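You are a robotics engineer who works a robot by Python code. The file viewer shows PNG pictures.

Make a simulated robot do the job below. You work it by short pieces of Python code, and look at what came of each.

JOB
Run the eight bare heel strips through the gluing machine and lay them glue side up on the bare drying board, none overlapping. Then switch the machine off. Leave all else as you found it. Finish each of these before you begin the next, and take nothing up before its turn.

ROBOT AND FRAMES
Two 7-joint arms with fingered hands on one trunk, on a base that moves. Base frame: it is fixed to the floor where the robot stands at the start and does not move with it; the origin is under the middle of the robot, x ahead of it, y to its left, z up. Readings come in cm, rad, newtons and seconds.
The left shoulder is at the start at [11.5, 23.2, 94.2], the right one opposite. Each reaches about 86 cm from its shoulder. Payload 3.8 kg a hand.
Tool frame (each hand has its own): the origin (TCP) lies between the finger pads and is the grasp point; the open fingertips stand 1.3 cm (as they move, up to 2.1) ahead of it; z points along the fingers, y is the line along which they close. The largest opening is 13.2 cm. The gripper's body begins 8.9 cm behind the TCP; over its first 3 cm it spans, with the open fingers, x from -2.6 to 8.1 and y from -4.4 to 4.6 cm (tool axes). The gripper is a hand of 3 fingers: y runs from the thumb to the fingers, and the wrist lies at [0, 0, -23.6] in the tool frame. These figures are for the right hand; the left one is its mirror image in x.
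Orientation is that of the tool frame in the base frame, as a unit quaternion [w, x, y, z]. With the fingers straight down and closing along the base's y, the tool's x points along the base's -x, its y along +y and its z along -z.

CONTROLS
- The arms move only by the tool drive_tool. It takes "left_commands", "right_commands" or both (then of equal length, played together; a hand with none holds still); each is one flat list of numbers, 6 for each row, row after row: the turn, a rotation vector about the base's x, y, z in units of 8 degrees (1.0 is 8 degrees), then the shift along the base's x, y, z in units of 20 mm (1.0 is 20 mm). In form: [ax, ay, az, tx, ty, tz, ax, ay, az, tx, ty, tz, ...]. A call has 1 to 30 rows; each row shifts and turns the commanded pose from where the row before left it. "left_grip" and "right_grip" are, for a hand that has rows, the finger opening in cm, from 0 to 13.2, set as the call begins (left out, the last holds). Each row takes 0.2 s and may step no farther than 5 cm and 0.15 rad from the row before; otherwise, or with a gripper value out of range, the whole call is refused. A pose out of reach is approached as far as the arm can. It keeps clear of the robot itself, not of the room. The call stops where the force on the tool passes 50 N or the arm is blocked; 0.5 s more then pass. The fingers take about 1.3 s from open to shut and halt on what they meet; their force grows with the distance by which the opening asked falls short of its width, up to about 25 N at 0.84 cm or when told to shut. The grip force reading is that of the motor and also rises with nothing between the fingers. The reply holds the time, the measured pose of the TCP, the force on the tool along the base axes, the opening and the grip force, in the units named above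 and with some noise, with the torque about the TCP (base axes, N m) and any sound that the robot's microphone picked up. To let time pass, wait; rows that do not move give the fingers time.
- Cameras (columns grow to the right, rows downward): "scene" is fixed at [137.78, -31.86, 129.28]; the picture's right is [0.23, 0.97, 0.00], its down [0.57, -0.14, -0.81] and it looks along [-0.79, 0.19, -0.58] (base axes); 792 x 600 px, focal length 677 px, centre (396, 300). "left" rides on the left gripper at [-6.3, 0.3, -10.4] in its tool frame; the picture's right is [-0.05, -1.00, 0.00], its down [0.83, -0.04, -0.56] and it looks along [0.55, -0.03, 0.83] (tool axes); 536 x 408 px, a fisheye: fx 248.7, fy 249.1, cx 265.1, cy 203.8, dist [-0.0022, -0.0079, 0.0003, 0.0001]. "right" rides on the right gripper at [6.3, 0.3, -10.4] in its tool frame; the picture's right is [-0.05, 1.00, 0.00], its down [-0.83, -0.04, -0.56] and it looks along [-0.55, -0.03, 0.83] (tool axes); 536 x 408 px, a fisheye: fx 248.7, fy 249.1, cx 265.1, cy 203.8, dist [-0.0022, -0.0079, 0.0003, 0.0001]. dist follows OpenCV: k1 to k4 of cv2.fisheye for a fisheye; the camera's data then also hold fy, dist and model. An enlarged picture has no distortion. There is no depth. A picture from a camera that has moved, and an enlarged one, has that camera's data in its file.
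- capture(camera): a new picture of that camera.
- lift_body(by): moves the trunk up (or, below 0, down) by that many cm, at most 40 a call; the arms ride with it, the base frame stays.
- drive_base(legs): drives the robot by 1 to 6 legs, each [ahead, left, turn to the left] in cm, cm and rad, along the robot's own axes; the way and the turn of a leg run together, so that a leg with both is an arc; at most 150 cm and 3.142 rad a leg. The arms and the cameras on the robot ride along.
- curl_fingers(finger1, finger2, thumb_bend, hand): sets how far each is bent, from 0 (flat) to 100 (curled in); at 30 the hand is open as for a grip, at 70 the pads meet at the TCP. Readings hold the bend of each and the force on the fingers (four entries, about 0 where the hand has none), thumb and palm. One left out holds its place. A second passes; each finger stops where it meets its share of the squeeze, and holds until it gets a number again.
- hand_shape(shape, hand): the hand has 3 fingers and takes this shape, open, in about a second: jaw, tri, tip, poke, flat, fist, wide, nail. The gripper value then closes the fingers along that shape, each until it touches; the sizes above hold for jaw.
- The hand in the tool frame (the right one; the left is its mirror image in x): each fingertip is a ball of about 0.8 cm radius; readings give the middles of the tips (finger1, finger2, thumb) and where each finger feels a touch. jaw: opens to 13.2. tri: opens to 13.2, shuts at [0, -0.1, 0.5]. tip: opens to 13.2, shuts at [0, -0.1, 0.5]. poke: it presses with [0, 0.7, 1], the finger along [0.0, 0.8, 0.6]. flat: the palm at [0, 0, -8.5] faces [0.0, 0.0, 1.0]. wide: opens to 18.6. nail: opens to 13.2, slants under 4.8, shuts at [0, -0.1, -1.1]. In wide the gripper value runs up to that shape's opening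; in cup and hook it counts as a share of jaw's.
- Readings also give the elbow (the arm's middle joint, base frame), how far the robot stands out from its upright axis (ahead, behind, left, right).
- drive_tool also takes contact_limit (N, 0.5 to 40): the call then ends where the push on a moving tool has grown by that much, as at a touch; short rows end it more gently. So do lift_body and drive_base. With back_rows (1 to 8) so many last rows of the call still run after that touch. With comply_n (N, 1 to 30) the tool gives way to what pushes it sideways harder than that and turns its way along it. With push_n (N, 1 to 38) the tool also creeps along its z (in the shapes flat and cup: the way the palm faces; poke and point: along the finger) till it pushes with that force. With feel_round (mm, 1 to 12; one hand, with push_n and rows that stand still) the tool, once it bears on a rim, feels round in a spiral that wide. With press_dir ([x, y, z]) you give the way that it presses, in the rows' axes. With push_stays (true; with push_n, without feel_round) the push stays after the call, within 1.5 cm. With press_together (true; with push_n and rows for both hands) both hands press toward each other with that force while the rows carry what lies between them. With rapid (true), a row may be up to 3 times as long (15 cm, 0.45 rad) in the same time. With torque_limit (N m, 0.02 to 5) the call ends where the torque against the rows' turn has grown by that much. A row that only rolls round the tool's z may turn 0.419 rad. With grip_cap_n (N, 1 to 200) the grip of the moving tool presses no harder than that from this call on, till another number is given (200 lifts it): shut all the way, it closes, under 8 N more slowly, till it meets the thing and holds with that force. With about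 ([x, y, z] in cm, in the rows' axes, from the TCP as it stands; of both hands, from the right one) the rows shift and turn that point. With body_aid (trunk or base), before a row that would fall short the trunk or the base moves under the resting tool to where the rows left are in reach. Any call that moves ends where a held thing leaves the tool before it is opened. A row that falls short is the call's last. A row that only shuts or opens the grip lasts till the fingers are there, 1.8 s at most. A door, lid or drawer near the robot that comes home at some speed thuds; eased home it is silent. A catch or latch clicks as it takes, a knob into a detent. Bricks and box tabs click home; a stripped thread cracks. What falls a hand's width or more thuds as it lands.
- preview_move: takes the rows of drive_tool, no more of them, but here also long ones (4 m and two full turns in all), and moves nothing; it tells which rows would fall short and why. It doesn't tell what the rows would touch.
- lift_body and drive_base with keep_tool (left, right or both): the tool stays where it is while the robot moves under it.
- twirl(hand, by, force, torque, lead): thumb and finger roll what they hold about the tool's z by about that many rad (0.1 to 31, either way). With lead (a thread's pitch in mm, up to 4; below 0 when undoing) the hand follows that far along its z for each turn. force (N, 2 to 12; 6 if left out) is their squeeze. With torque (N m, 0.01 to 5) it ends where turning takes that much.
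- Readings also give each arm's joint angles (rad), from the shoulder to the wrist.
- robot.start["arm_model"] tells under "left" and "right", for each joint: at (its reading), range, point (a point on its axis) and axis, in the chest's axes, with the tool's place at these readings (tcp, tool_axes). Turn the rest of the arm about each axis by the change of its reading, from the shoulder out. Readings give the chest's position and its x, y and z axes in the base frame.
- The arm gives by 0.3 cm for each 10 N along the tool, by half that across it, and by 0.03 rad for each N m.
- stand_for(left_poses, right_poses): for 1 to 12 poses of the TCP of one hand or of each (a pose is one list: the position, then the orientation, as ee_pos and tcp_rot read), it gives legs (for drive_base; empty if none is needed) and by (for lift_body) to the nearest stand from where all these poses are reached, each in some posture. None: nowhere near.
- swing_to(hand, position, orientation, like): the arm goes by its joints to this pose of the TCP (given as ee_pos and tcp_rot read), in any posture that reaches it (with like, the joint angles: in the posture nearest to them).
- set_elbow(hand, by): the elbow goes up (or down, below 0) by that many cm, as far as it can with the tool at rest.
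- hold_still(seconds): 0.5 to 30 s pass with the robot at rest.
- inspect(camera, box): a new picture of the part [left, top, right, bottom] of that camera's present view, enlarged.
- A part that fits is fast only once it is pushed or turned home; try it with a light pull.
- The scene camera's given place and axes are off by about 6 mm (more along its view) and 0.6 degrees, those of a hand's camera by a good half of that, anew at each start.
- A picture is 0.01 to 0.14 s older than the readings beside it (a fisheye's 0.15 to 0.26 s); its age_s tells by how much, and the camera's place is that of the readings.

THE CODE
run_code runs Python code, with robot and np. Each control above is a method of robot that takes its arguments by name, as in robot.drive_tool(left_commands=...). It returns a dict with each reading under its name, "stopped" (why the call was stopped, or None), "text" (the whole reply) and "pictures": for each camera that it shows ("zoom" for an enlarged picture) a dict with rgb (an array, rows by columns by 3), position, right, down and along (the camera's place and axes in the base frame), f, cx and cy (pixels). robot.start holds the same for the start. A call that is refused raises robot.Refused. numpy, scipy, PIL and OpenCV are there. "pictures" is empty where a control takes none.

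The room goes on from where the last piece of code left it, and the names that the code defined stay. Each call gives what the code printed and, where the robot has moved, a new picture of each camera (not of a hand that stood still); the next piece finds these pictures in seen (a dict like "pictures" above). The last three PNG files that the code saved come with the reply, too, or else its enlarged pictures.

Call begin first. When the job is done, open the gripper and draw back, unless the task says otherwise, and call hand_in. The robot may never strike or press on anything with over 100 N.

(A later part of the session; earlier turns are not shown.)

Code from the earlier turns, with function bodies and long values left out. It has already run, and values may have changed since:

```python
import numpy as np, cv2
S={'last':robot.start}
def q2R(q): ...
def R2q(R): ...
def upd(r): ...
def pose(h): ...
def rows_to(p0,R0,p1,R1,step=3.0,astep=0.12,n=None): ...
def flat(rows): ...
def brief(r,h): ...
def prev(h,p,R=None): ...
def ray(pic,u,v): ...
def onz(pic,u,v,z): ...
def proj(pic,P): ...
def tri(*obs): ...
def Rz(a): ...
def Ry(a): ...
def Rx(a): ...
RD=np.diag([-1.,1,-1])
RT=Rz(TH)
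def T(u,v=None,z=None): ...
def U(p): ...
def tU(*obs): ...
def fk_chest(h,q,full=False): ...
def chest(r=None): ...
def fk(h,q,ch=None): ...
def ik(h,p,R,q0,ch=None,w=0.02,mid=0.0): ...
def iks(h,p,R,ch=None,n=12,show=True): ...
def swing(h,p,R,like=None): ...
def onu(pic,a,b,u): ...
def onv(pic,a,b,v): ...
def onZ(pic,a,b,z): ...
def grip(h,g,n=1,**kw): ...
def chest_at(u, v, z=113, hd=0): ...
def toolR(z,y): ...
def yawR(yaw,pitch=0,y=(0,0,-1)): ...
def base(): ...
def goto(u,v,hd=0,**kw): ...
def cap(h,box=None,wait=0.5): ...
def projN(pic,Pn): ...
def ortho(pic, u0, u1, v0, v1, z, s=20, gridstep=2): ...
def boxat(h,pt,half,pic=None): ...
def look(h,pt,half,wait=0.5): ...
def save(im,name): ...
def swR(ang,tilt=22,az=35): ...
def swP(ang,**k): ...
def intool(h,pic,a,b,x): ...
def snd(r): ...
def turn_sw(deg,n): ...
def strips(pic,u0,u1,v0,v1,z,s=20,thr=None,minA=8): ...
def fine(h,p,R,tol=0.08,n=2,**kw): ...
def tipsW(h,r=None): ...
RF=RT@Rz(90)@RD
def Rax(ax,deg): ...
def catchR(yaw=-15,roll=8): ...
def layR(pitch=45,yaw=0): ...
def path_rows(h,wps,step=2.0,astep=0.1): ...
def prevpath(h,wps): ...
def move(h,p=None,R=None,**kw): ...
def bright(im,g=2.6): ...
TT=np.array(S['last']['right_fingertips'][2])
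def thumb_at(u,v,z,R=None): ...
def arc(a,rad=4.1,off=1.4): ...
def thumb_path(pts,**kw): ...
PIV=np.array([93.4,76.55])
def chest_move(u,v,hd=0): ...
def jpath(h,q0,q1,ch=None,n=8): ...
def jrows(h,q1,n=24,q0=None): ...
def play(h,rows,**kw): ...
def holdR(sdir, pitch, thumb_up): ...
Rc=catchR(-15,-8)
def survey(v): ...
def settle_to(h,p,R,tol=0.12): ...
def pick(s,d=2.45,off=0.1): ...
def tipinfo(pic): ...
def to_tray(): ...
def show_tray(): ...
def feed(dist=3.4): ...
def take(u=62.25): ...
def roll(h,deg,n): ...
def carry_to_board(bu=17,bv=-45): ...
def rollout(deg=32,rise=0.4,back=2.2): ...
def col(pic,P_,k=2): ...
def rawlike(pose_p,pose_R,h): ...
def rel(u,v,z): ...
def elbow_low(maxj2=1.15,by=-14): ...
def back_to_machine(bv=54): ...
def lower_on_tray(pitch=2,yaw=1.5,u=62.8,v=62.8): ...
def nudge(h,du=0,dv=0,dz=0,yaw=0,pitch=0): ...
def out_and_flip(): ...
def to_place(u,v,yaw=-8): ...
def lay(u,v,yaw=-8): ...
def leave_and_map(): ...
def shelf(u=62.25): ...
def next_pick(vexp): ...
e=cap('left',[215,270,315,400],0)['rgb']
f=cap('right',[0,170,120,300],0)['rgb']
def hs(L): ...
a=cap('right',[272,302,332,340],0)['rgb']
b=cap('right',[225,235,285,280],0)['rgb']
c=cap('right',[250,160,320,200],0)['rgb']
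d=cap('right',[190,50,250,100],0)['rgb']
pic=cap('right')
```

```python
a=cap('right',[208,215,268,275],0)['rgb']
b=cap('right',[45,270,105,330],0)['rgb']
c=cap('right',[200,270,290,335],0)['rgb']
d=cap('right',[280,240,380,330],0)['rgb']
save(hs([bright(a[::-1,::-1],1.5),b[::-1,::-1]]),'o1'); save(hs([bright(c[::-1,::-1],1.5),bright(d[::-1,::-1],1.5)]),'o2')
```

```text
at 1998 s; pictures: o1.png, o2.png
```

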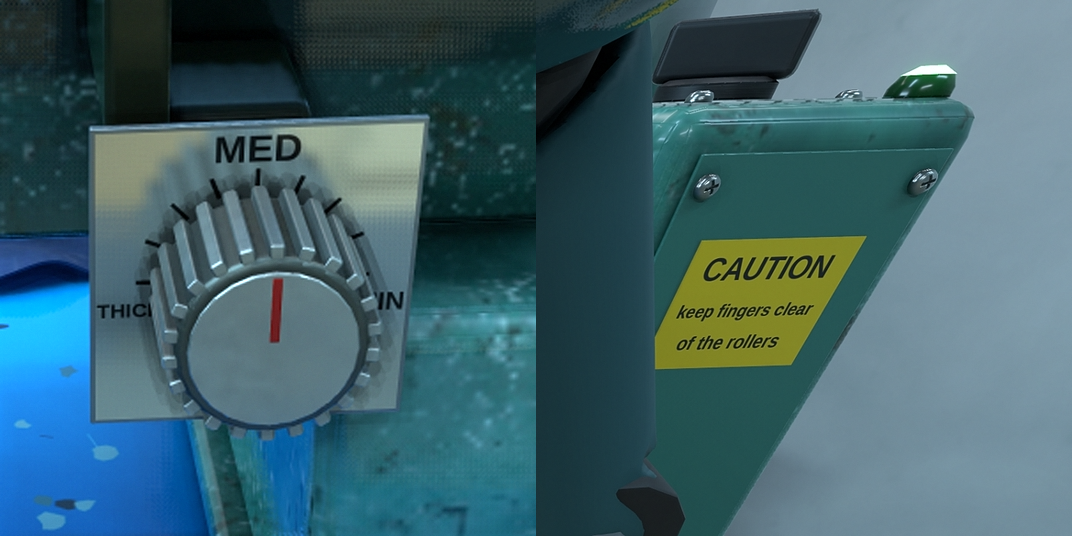

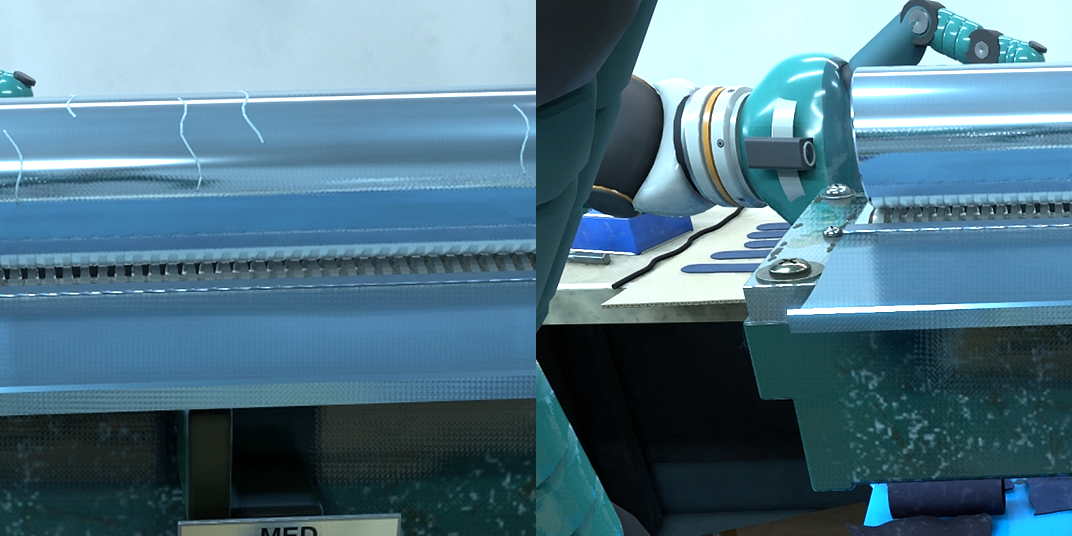

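```python
print(TT,PIV)
move('right',rel(43,-20,113),RT@Rz(40)@Ry(-10)@RD,step=2.5)
move('left',T(62.3,92,100),Rc,step=1.5,quiet=True)
move('left',T(63,92,110),Rc,step=2)
print([j['range'] for j in robot.start['arm_model']['left']['joints']] if 'joints' in robot.start['arm_model']['left'] else robot.start['arm_model']['left'])
def RL(t,yaw=0): return RT@Rz(yaw)@Ry(-t)@Rz(180)@RD
for t in (30,40,50):
    poses=[]
    for a in (90,45,-8):
        q=arc(a,4.1,-1.4); p=T(q[0],q[1],112.1)-RL(t)@np.array([0,-7.4,0.4]); poses.append([float(x) for x in p]+[float(x) for x in R2q(RL(t))])
    r=robot.stand_for(left_poses=poses); print(t,r['text'])
print(base())
```

```text
[-0.08 -7.47  0.42] [93.4  76.55]
right t=2002.6 pos [ 39.04  49.78 112.9 ] F [-0.5 -0.7  0.2] gap 8.89 gf 0.0 stop None
   err [-0.08 -0.06 -0.1 ] ang 0.002 j [ 2.04  1.4  -1.09  1.96  1.99 -1.7  -1.15]
left t=2006.2 pos [ 25.78 108.47 110.16] F [ 0.  -1.2  0.2] gap 3.66 gf 0.0 stop None
   err [-0.07  0.    0.16] ang 0.003 j [-0.2   1.36  0.56  2.21  0.34 -0.23 -1.9 ]
{'at': [2.57471, 0.94998, -1.03463, 1.68546, -1.04563, 2.00992, -0.07522], 'range': [[-1.15192, 2.96706], [-0.40143, 2.56563], [-2.56563, 2.56563], [0.03491, 2.51327], [-2.86234, 2.86234], [-2.00713, 2.00713], [-3.00197, 3.00197]], 'point': [[2.0, 17.39, 0.0], [3.1, 23.18, 3.59], [7.23, 26.85, 11.53], [16.43, 32.86, 31.46], [15.74, 25.09, 37.67], [11.7, 6.83, 45.4], [14.99, 6.83, 40.99]], 'axis': [[0.0, -0.9553, -0.2955], [-0.8436, -0.1587, 0.513], [-0.4275, -0.3797, -0.8204], [0.8912, -0.3291, -0.3121], [0.1995, 0.9024, -0.3821], [0.7992, 0.0758, 0.5962], [-0.598, 0.0004, 0.8015]], 'slides': [False, False, False, False, False, False, False], 'tcp': [25.83, 6.82, 26.46], 'tool_axes': [[-0.8015, -0.0006, -0.598], [-0.0003, 1.0, -0.0007], [0.598,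 -0.0004, -0.8015]]}
30 legs: [[22.5, 0.0, 0.0]]
by: 0.0
40 legs: [[22.5, 0.0, 0.0]]
by: 0.0
50 legs: [[15.0, 0.0, 0.0]]
by: 0.0
(np.float64(11.383314427843365), np.float64(52.508154153777426), np.float64(0.6578046559451174))
at 2007 s; pictures: scene, right, left
```

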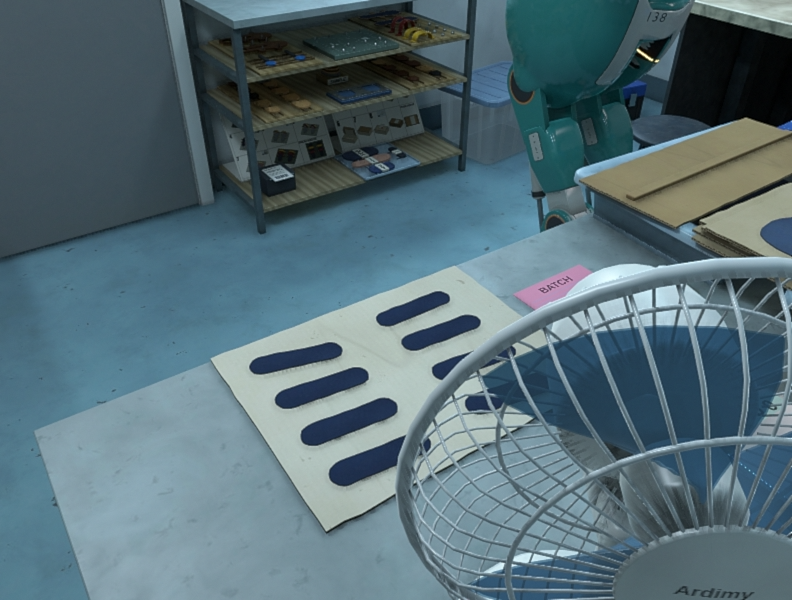

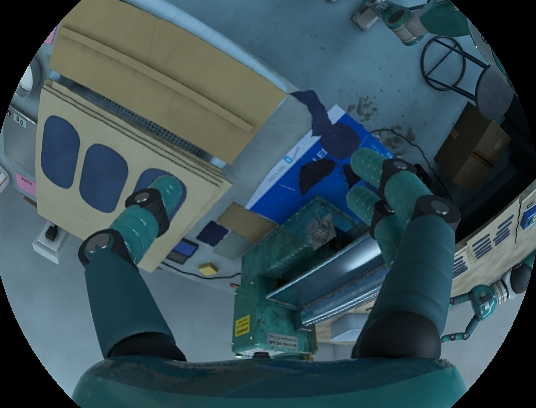

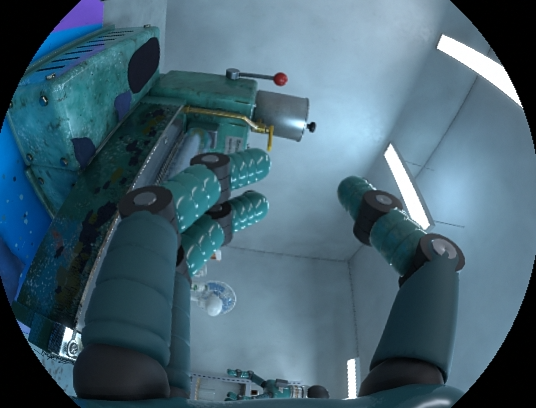

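```python
L=S['last']; print({k:L[k] for k in L if 'stand' in k or 'chest' in k or 'trunk' in k or 'base' in k})
print(U(chest()[0]))
```

```text
{'trunk travel left (down, up)': [-42.7, 5.5], 'stands out': [54.0, 28.0, 63.2, 53.6], 'chest position': [-6.2, 53.68, 112.98], 'chest axes': [[0.876, 0.3434, -0.3386], [-0.365, 0.931, -0.0001], [0.3152, 0.1236, 0.9409]]}
[ 13.45  52.34 112.98]
at 2007 s; pictures: none, as the robot has not moved
```

```python
for (bu,bv,hd) in [(25,54,0),(25,58,-10),(26,62,-20)]:
  for t in (35,45,55):
    ch=chest_move(bu,bv,hd); res=[]
    q=np.array([1.0,1.0,-0.5,1.2,0,-1.0,0])
    for a in (90,45,-8):
        w=arc(a,4.1,-1.4); p=T(w[0],w[1],112.1)-RL(t)@TT
        q,e,m=ik('left',p,RL(t),q,ch,w=0.0,mid=0.3); res.append('e%.2f m%.2f'%(e,m))
    print(bu,bv,hd,t,res,q)
```

```text
25 54 0 35 ['e0.01 m0.54', 'e0.00 m0.60', 'e0.00 m0.61'] [ 2.16  0.9  -1.35  1.37  1.39 -1.39 -0.59]
25 54 0 45 ['e0.01 m0.56', 'e0.00 m0.65', 'e0.00 m0.67'] [ 2.1   0.97 -1.32  1.58  1.18 -1.34 -0.43]
25 54 0 55 ['e0.01 m0.59', 'e0.00 m0.62', 'e0.00 m0.70'] [ 2.04  1.01 -1.3   1.74  0.94 -1.31 -0.28]
25 58 -10 35 ['e0.00 m0.53', 'e0.00 m0.55', 'e0.00 m0.56'] [ 2.17  1.08 -1.4   1.53  1.39 -1.44 -0.45]
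25 58 -10 45 ['e0.01 m0.49', 'e0.00 m0.58', 'e0.00 m0.60'] [ 2.12  1.13 -1.37  1.71  1.18 -1.4  -0.3 ]
25 58 -10 55 ['e0.01 m0.46', 'e0.00 m0.50', 'e0.00 m0.61'] [ 2.07  1.16 -1.36  1.86  0.95 -1.4  -0.15]
26 62 -20 35 ['e0.00 m0.47', 'e0.00 m0.47', 'e0.00 m0.50'] [ 2.19  1.25 -1.43  1.7   1.39 -1.51 -0.3 ]
26 62 -20 45 ['e0.00 m0.45', 'e0.00 m0.48', 'e0.00 m0.52'] [ 2.15  1.29 -1.42  1.86  1.19 -1.49 -0.16]
26 62 -20 55 ['e0.00 m0.32', 'e0.00 m0.37', 'e0.00 m0.51'] [ 2.11  1.31 -1.43  2.    0.97 -1.5  -0.03]
at 2007 s; pictures: none, as the robot has not moved
```

```python
move('left',T(64,86,119),RL(75),step=2,astep=0.1)
r=upd(robot.hand_shape(shape='jaw',hand='left')); print(r['left_fingertips'])
r=goto(24,54,0); snd(r)
print(U(S['last']['left_elbow']),S['last']['left_joint angles'])
```

```text
left t=2013.0 pos [ 29.08 103.13 119.05] F [ 0.4  1.  -1.1] gap 3.66 gf 0.0 stop None
   err [ 0.15 -0.09  0.05] ang 0.010 j [ 0.78  1.33  0.24  2.36  0.81 -1.39 -0.7 ]
[[-1.19, 6.66, 0.67], [1.14, 6.79, 0.57], [0.03, -7.21, 0.39]]
base [24.66 53.77 -0.09] None L [ 77.27  86.72 119.04] R [ 67.07  33.47 112.99]
[ 42.11 107.25 107.35] [0.775, 1.328, 0.243, 2.36, 0.806, -1.386, -0.709]
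at 2017 s; pictures: scene, right, left
```

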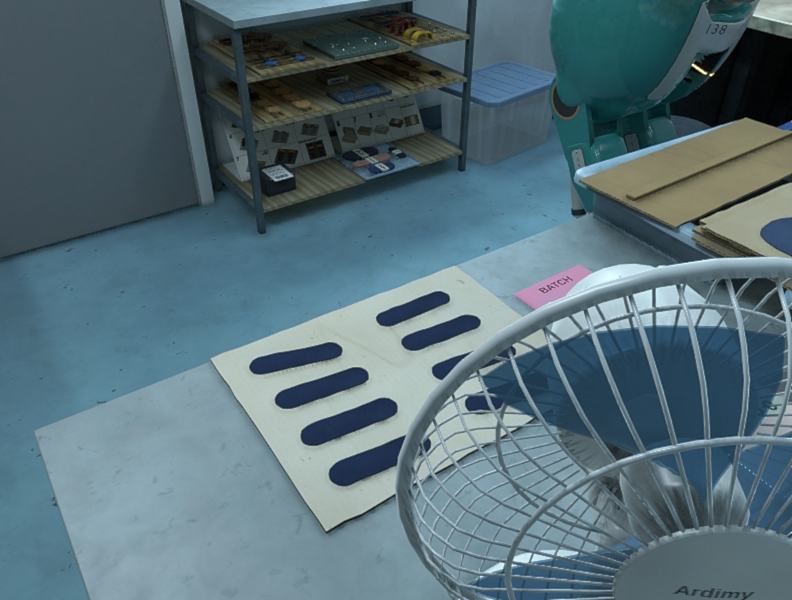

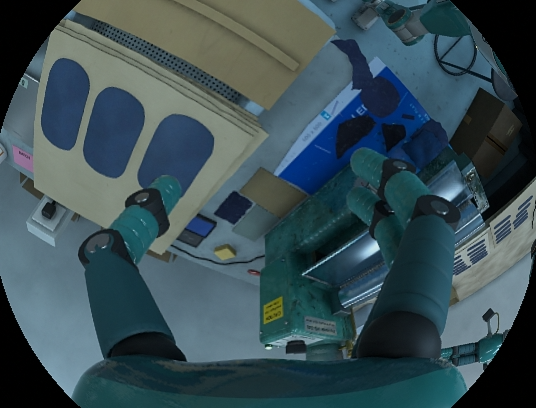

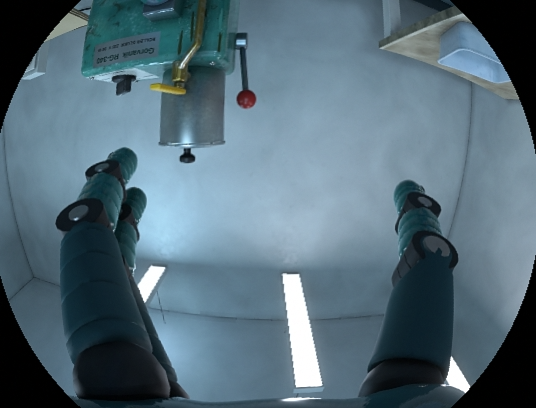

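```python
r=upd(robot.set_elbow(hand='left',by=18)); print(U(r['left_elbow']),r['left_joint angles'])
RTL=RL(38)
move('left',T(80,76,119),RL(55),step=2,astep=0.08,grip=12.5,grip_cap_n=25)
move('left',T(85.5,72,117),RTL,step=1.5,astep=0.08)
print(S['last']['left_fingertips'],[U(t) for t in tipsW('left')])
pic=look('left',T(91,75,112.45),70)
save(hs([pic['rgb'],ortho(pic,85,97,69,82,112.45,s=44,gridstep=1)]),'o1')
```

```text
[ 33.3  108.05 123.54] [-0.59, 1.887, 1.225, 2.292, 0.754, -0.908, -0.229]
left t=2024.2 pos [ 47.47  99.58 118.91] F [ 0.9  0.1 -0.2] gap 12.4 gf 0.0 stop None
   err [ 0.02 -0.04 -0.09] ang 0.001 j [-0.52  2.33  1.31  2.    1.3  -1.12 -0.34]
left t=2025.9 pos [ 52.66  98.29 117.39] F [0.4 0.4 1.5] gap 12.4 gf 0.0 stop None
   err [-1.36  0.43  0.39] ang 0.061 j [-0.75  2.56  1.54  1.61  1.51 -1.26 -0.58]
Traceback (most recent call last):
  File "code166", line 4, in <module>
    move('left',T(85.5,72,117),RTL,step=1.5,astep=0.08)
    ~~~~^^^^^^^^^^^^^^^^^^^^^^^^^^^^^^^^^^^^^^^^^^^^^^^
  File "code64", line 6, in move
    raise RuntimeError('move fell short: %s %s %s'%(h,U(p1),r['stopped']))
RuntimeError: move fell short: left [ 84.39  72.89 117.39] None
at 2026 s; pictures: scene, left
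```

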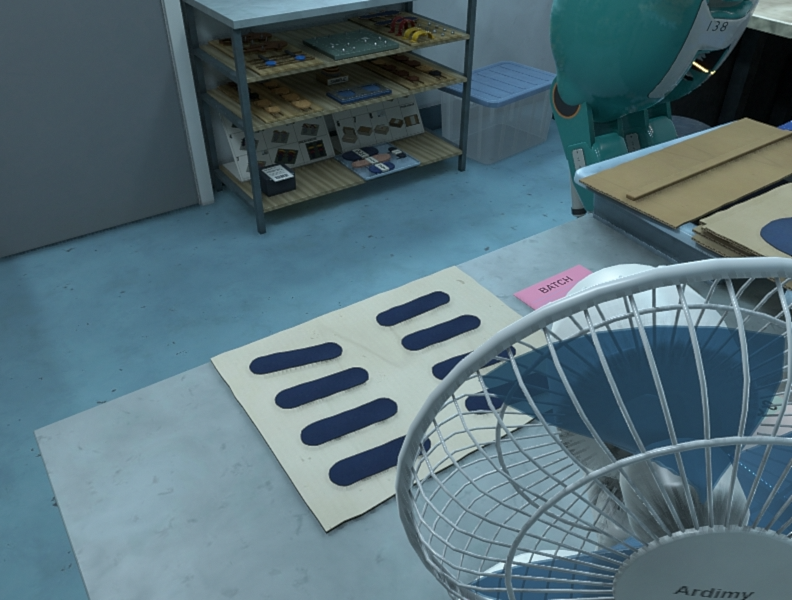

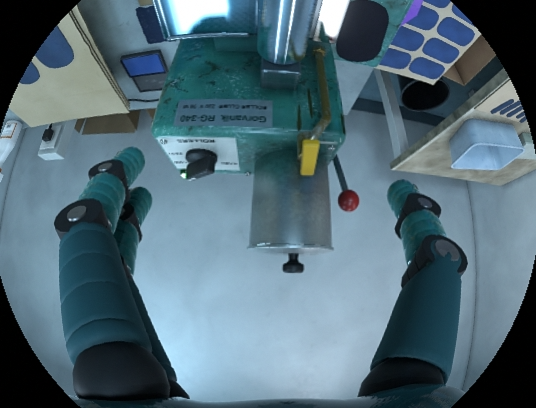

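```python
move('left',T(80,76,118),RL(62),step=1.5,astep=0.08)
r=upd(robot.set_elbow(hand='left',by=-22)); print(U(r['left_elbow']),r['left_joint angles'],r['stopped'])
move('left',T(83,68,117),RL(58),step=1.5,astep=0.08)
print(U(S['last']['left_elbow']))
```

```text
left t=2029.7 pos [ 47.47  99.65 118.08] F [ 0.  -0.6 -0.4] gap 12.4 gf 0.2 stop None
   err [0.02 0.03 0.08] ang 0.005 j [-0.72  2.28  1.49  2.11  1.05 -1.15 -0.21]
[ 45.08 101.98 124.8 ] [-1.1, 2.299, 1.909, 2.115, 0.988, -1.271, -0.293] None
left t=2033.4 pos [ 52.9   93.47 117.02] F [-0.6  1.   0. ] gap 12.4 gf 0.1 stop None
   err [-0.22  0.24  0.02] ang 0.005 j [-0.94  2.58  1.65  1.92  1.02 -1.24 -0.17]
[ 49.7   95.31 128.77]
at 2034 s; pictures: scene, left
```

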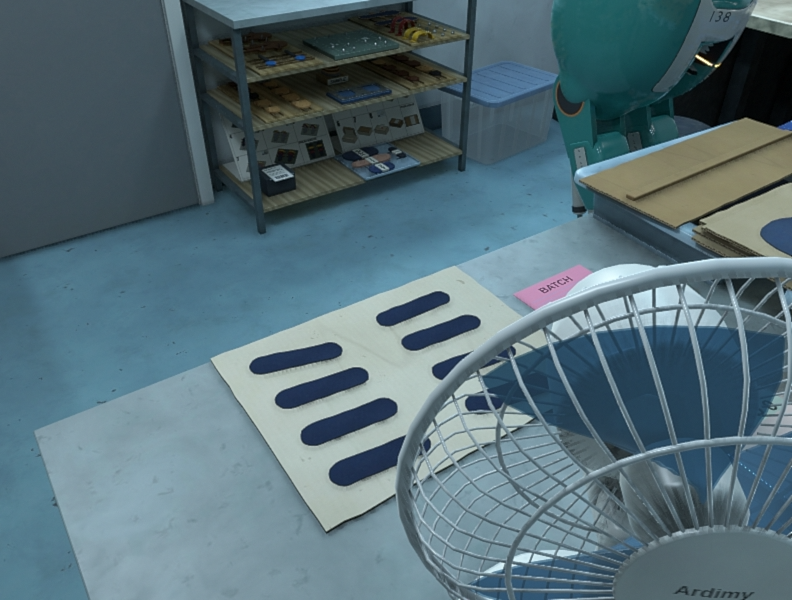

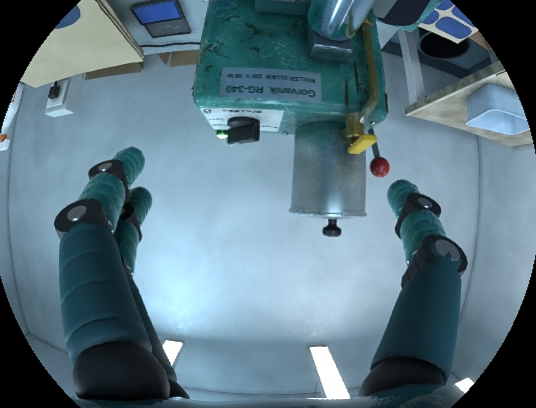

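```python
move('left',T(77,88,118),RL(78),step=2,astep=0.08)
print(U(S['last']['left_elbow']))
r=upd(robot.set_elbow(hand='left',by=-25)); print(U(r['left_elbow']),r['left_joint angles'],r['stopped'])
```

```text
left t=2038.4 pos [ 40.42 109.81 117.78] F [-0.4  0.9  0.1] gap 12.4 gf 0.1 stop None
   err [ 0.07  0.06 -0.22] ang 0.001 j [-0.82  1.84  1.36  2.33  0.58 -0.86 -0.13]
[ 32.17 108.62 122.71]
[ 44.92 102.65  98.22] [0.764, 0.967, 0.372, 2.398, 0.656, -1.518, -1.004] None
at 2042 s; pictures: scene, left
```

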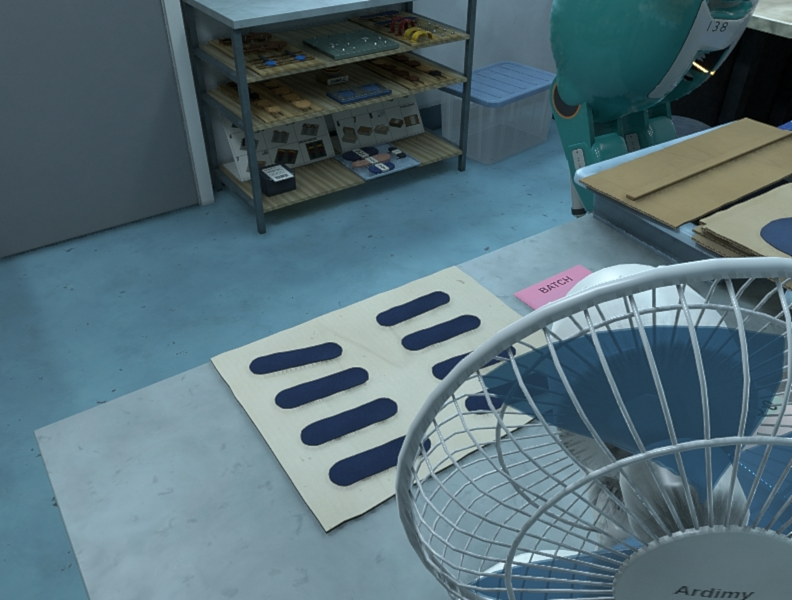

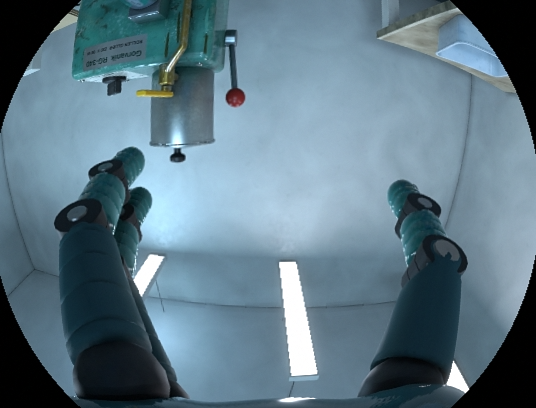

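```python
r=upd(robot.set_elbow(hand='left',by=5)); print(U(r['left_elbow']),r['left_joint angles'],r['stopped'])
move('left',T(80,76,118),RL(72),step=2,astep=0.08); print(U(S['last']['left_elbow']))
move('left',T(83,68,118),RL(68),step=2,astep=0.08); print(U(S['last']['left_elbow']))
r=upd(robot.set_elbow(hand='left',by=12)); print(U(r['left_elbow']),r['left_joint angles'],r['stopped'])
move('left',T(85.5,71,117),RTL,step=1.5,astep=0.08); print(U(S['last']['left_elbow']))
print(S['last']['left_fingertips'],[U(t) for t in tipsW('left')])
pic=look('left',T(91,75,112.45),70)
save(hs([pic['rgb'],ortho(pic,85,97,69,82,112.45,s=44,gridstep=1)]),'o1')
```

```text
[ 41.24 106.38 102.98] [0.661, 1.19, 0.326, 2.393, 0.702, -1.363, -0.805] None
left t=2047.4 pos [ 47.58  99.36 118.17] F [ 0.7 -0.9 -0.2] gap 12.4 gf 0.0 stop None
   err [ 0.13 -0.26  0.17] ang 0.006 j [ 1.26  1.07 -0.28  2.34  0.58 -1.7  -0.59]
[ 53.25  99.67 107.63]
left t=2049.1 pos [ 53.15  93.36 118.02] F [ 0.7 -0.9 -0.5] gap 12.4 gf 0.0 stop None
   err [0.03 0.13 0.02] ang 0.007 j [ 1.5   0.85 -0.5   2.15  0.5  -1.81 -0.56]
[ 59.06  92.6  109.77]
[ 55.65  96.78 121.15] [1.869, 1.173, -1.012, 2.173, 0.742, -1.546, -0.192] None
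left t=2053.2 pos [ 54.34  96.99 116.81] F [-0.6 -0.6  0.2] gap 12.4 gf 0.1 stop None
   err [-0.04  0.07 -0.19] ang 0.005 j [ 1.96  1.1  -0.96  1.69  1.28 -1.64 -0.57]
[ 56.96  94.62 122.99]
[[-1.23, 7.04, 0.45], [1.16, 7.03, 0.57], [-0.03, -7.11, 0.49]] [array([ 84.82,  64.03, 115.71]), array([ 86.77,  64.05, 117.1 ]), array([ 85.75,  78.18, 116.39])]
at 2055 s; pictures: scene, left, o1.png
```

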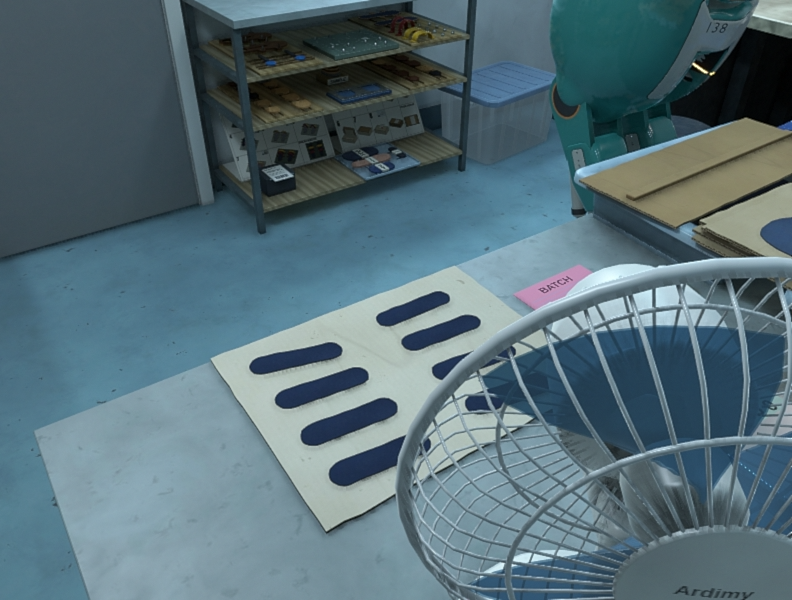

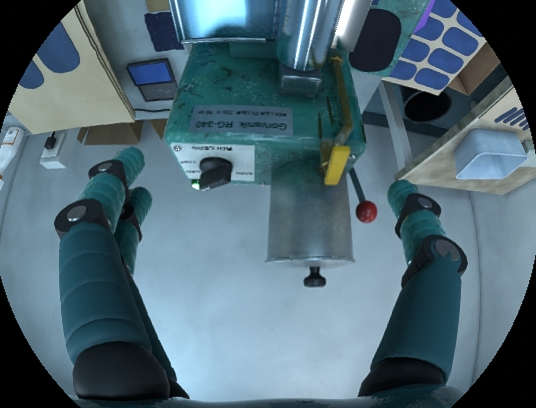

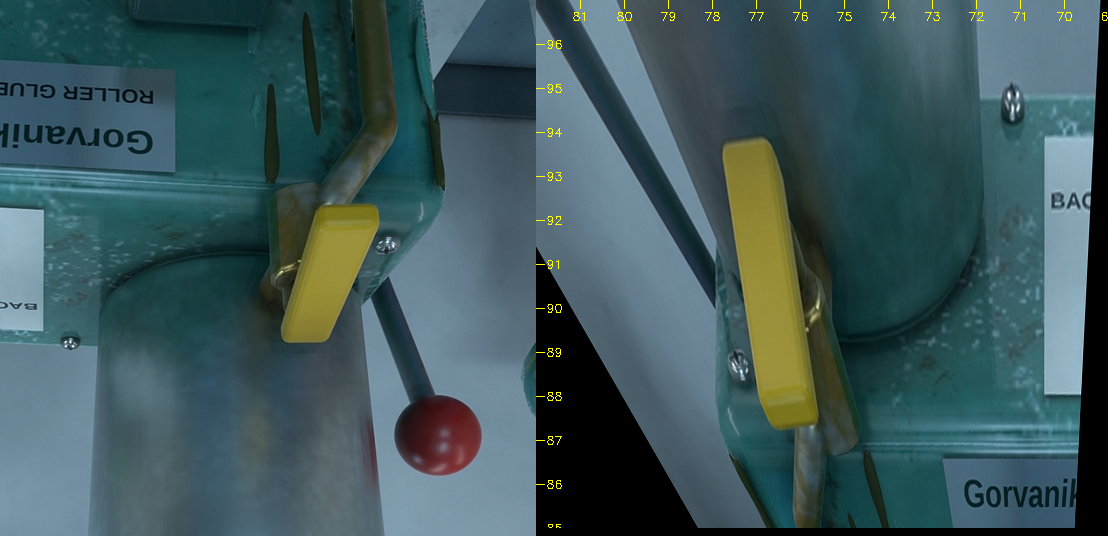

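```python
TL=np.array([-0.03,-7.13,0.47])
def th(u,v,z,R=None): R=RTL if R is None else R; return T(u,v,z)-R@TL
move('left',th(88.6,79.6,115),RTL,step=1.2,quiet=True)
r=move('left',th(89.2,79.4,112.15),RTL,step=0.5,contact_limit=3); print(r['stopped'],U(tipsW('left')[2]))
r=move('left',th(89.2,76.9,112.15),RTL,step=0.25,contact_limit=3); print(r['stopped'],U(tipsW('left')[2]),r['left_finger forces'])
pic=look('left',T(91,75,112.45),70)
p2_=look('right',T(91,75,112.45),30,0)
save(hs([pic['rgb'],p2_['rgb'][::-1,::-1]]),'o1')
```

```text
left t=2060.3 pos [ 57.22  99.23 112.6 ] F [-0.4 -0.3  0.6] gap 12.4 gf 0.1 stop None
   err [ 0.09 -0.11  0.06] ang 0.008 j [ 1.88  1.07 -1.    1.62  1.22 -1.52 -0.63]
None [ 89.25  79.25 112.23]
left t=2063.2 pos [ 57.95  97.15 112.52] F [-1.5  3.1 -1.5] gap 12.48 gf 0.0 stop None
   err [-0.07  0.14 -0.02] ang 0.003 j [ 1.89  1.03 -1.01  1.61  1.2  -1.54 -0.59]
None [ 89.1   77.33 112.28] [0.0, 0.0, 0.1, 0.0, 2.7, 0.0]
at 2066 s; pictures: scene, left, o1.png
```

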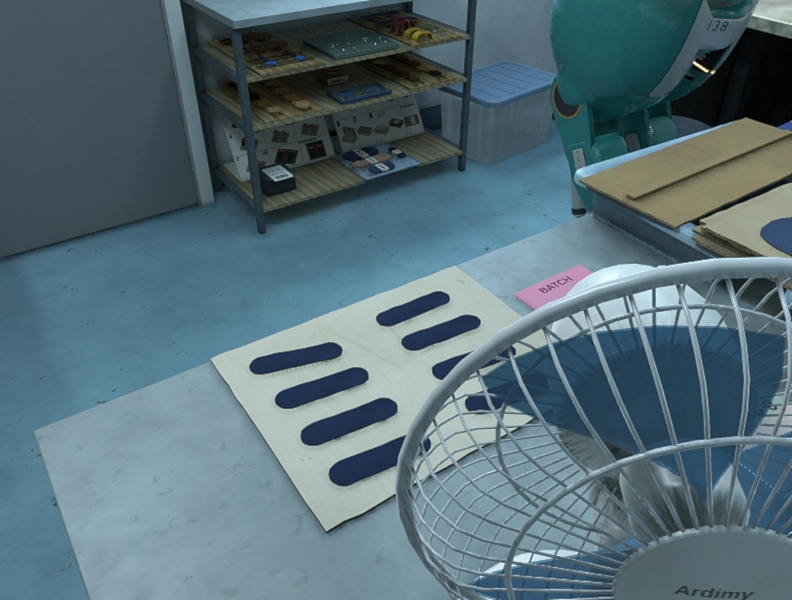

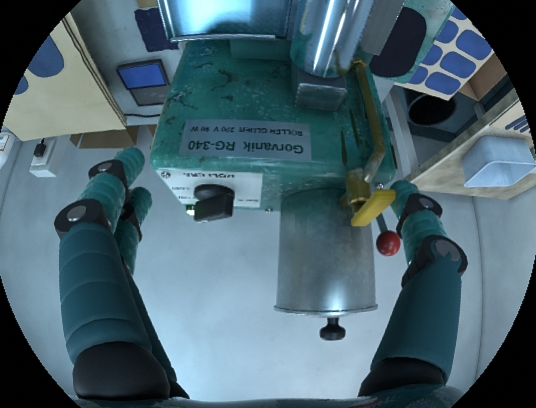

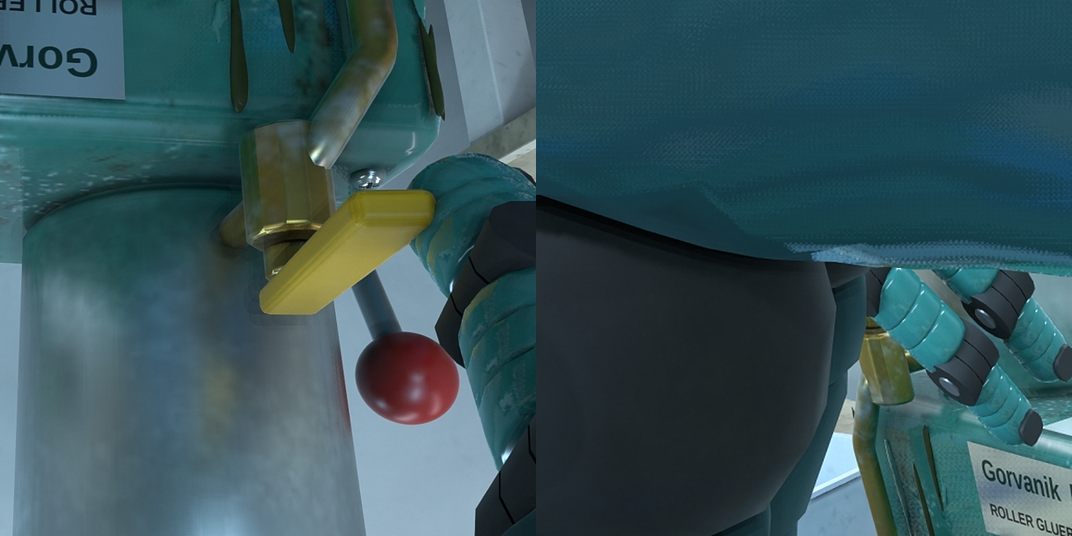

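```python
def lpath(pts,**kw):
    p0,R0=pose('left'); rows=[]
    for p in pts: rows+=rows_to(p0,R0,p,R0,step=0.5); p0=p
    r=upd(robot.drive_tool(left_commands=flat(rows),**kw)); brief(r,'left'); print('thumb',U(tipsW('left')[2]),r['left_finger forces'],r['left_fingertips'][2]); snd(r); return r
def tapview():
    pic=look('left',T(91.5,74.5,112.45),70); save(hs([pic['rgb'],ortho(pic,85,97,69,82,112.45,s=44,gridstep=1)]),'o1')
pts=[th(*arc(a,3.9,-1.4),112.2) for a in range(72,35,-6)]
r=lpath(pts,contact_limit=26); tapview()
```

```text
left t=2070.4 pos [ 59.07  95.66 112.5 ] F [-14.2  13.4  -2.5] gap 12.6 gf 0.1 stop None
thumb [ 89.34  75.78 112.29] [0.0, 0.0, 0.1, 0.0, 19.6, 0.0] [0.03, -7.64, 0.28]
   >> left_touch: [-, -, [0.24, -7.08, 0.27]]
at 2073 s; pictures: scene, left, o1.png
```

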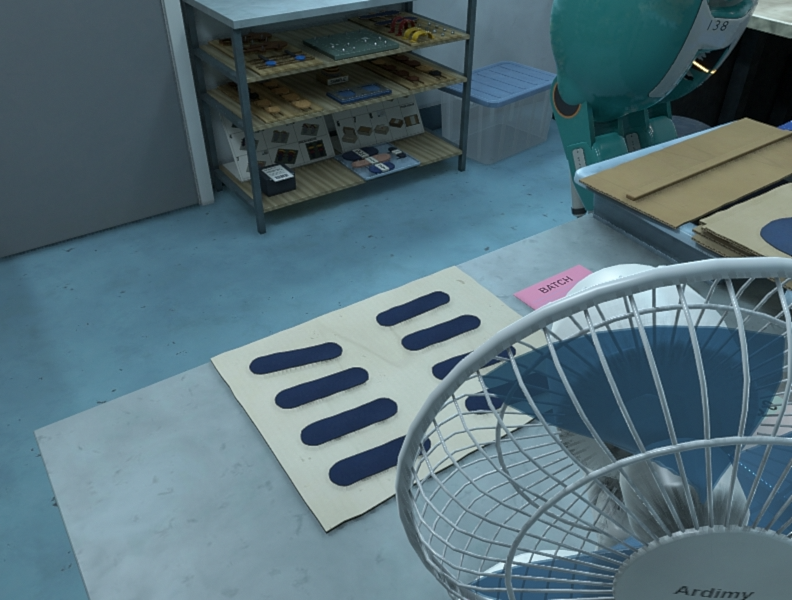

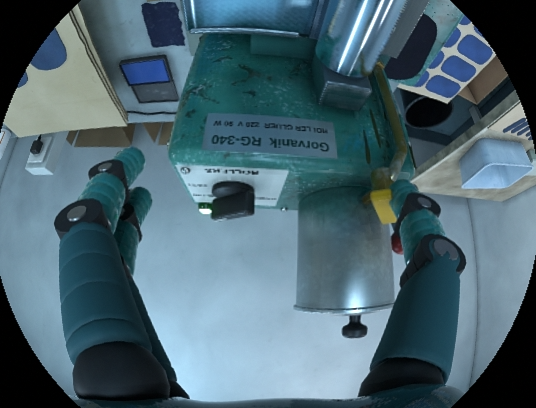

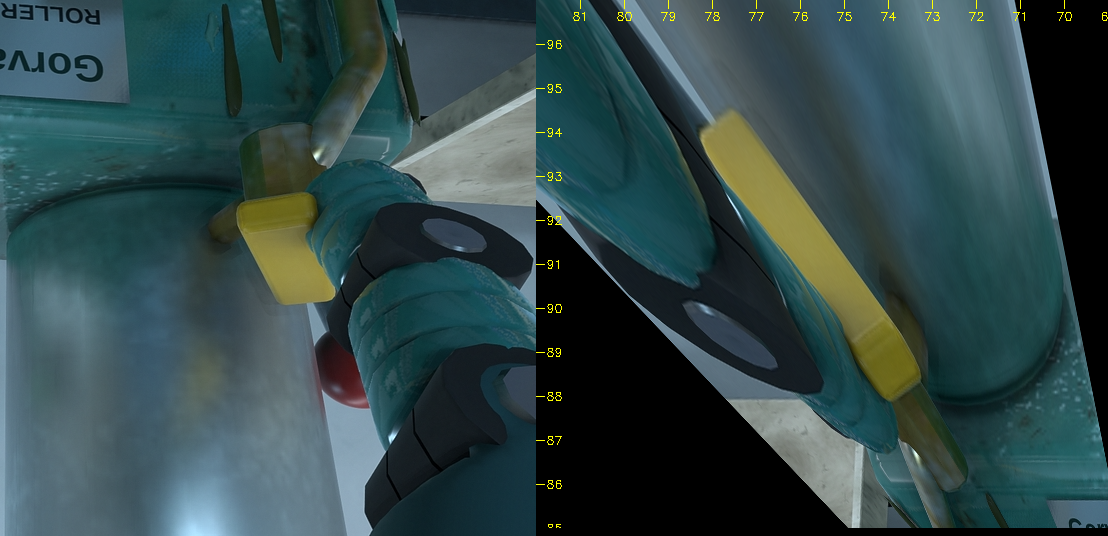

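```python
def lrel(pts,**kw):
    rows=[]
    for a_,b_ in zip(pts[:-1],pts[1:]):
        d=T(b_[0]-a_[0],b_[1]-a_[1],0)/2; rows.append([0,0,0,float(d[0]),float(d[1]),0])
    r=upd(robot.drive_tool(left_commands=flat(rows),**kw)); brief(r,'left'); print('thumb',U(tipsW('left')[2]),r['left_finger forces'],r['left_fingertips'][2]); snd(r); return r
pts=[np.array([90.05,74.25])]+[arc(a,3.9,o) for a,o in zip(np.linspace(52,25,6),np.linspace(0.15,-0.1,6))]
print(pts)
r=lrel(pts,contact_limit=12); tapview()
```

```text
[array([90.05, 74.25]), array([90.42, 74.03]), array([90.64, 73.8 ]), array([90.87, 73.58]), array([91.12, 73.39]), array([91.38, 73.21]), array([91.66, 73.06])]
left t=2076.3 pos [ 60.91  94.78 112.58] F [-19.7   7.8  -0.7] gap 12.58 gf 0.2 stop None
thumb [ 90.8   73.97 112.25] [0.0, 0.0, 0.2, 0.0, 20.2, 0.1] [0.05, -7.3, 0.48]
   >> left_touch: [-, -, [0.4, -6.98, 0.75]]
at 2078 s; pictures: scene, left, o1.png
```

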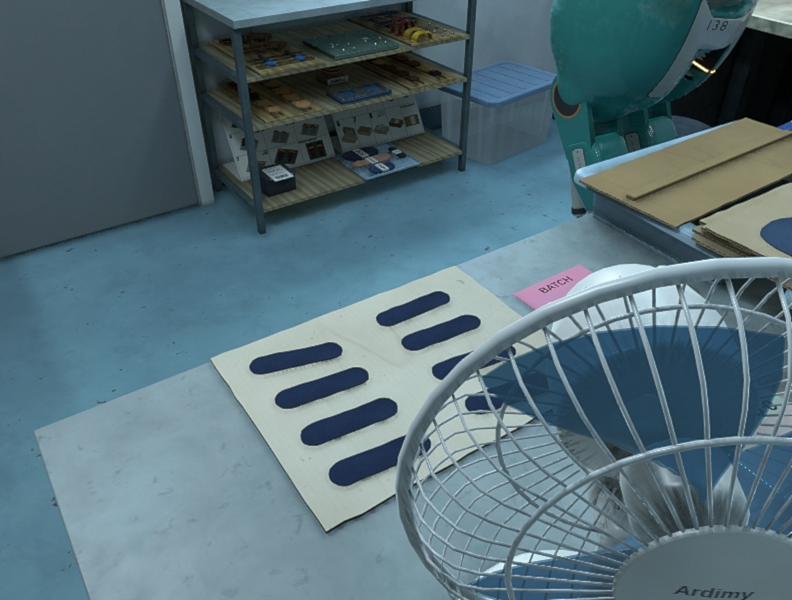

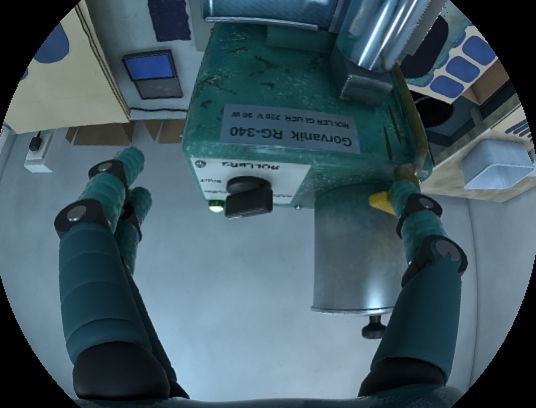

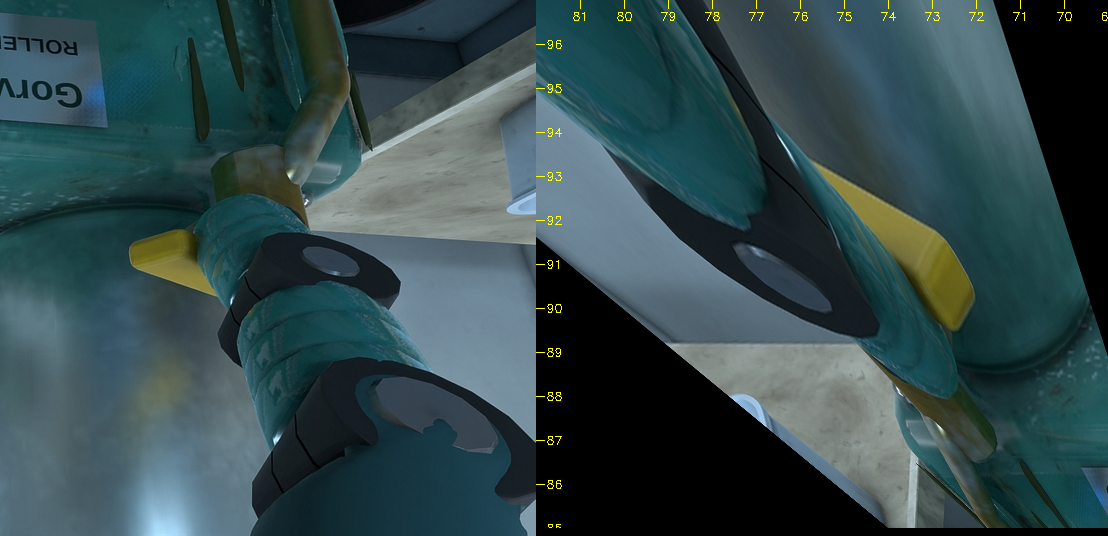

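```python
pts=[np.array(x) for x in [(91.66,73.06),(91.95,72.9),(92.25,72.76),(92.55,72.65),(92.8,72.58),(93.05,72.52),(93.25,72.5)]]
r=lrel(pts,contact_limit=8); tapview()
```

```text
left t=2082.2 pos [ 61.97  94.54 112.63] F [-11.3   1.2   1.6] gap 12.31 gf 0.0 stop stopped in row 6 (left hand): the force on the tool changed by as much as was asked; the commanded pose now lies on the row's line, as far along as the tool got
thumb [ 91.58  72.3  112.2 ] [0.0, 0.0, 0.0, 0.0, 10.4, 0.1] [0.05, -6.23, 0.61]
   >> left_touch: [-, -, [0.48, -6.11, 0.97]]
at 2084 s; pictures: scene, left, o1.png
```

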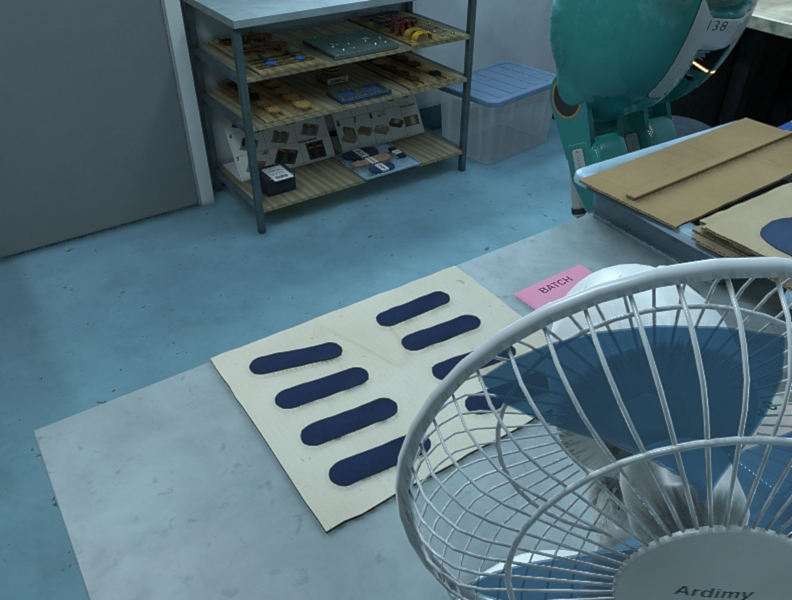

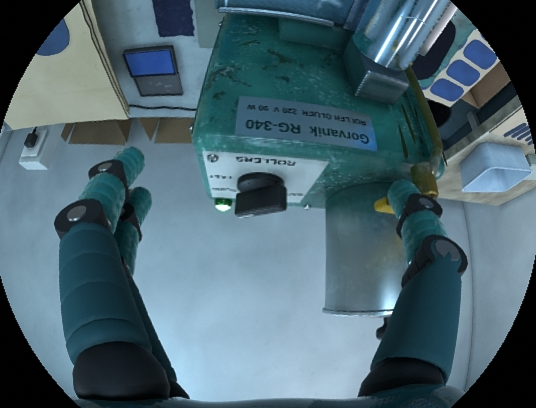

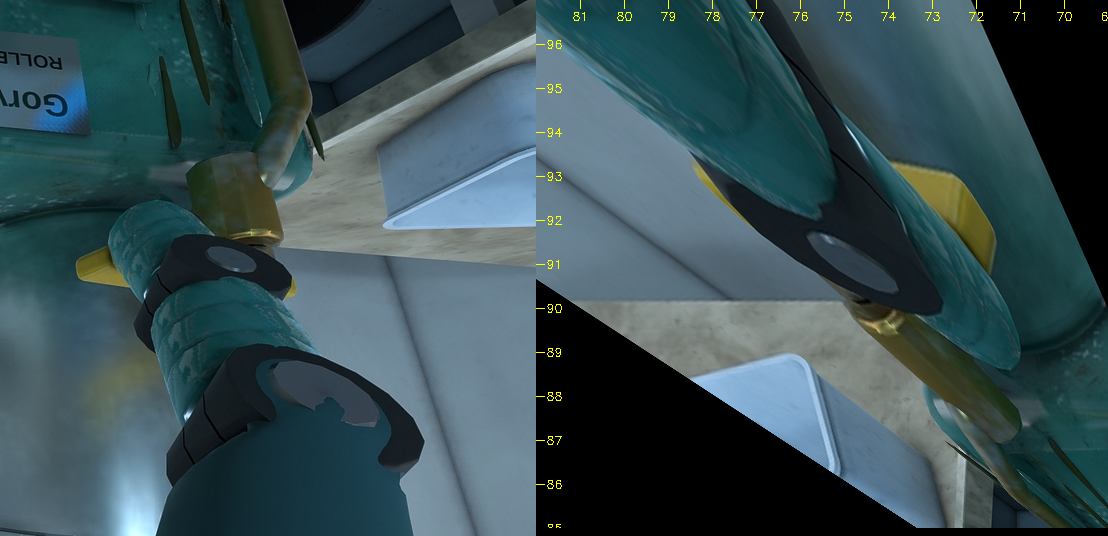

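```python
r=lrel([np.array([0,0]),np.array([-0.6,0]),np.array([-1.2,0]),np.array([-1.8,0])])
move('left',th(88.5,77,116),RTL,step=1,quiet=True)
print(S['last']['left_fingertips'])
tapview()
```

```text
left t=2087.2 pos [ 60.76  93.67 112.42] F [0.3 0.1 0.6] gap 12.56 gf 0.1 stop None
thumb [ 90.11  72.74 111.99] [0.0, 0.0, 0.0, 0.0, 0.0, 0.0] [-0.05, -7.06, 0.51]
[[-1.23, 7.04, 0.45], [1.16, 7.03, 0.57], [-0.05, -7.06, 0.51]]
at 2092 s; pictures: scene, left, o1.png
```

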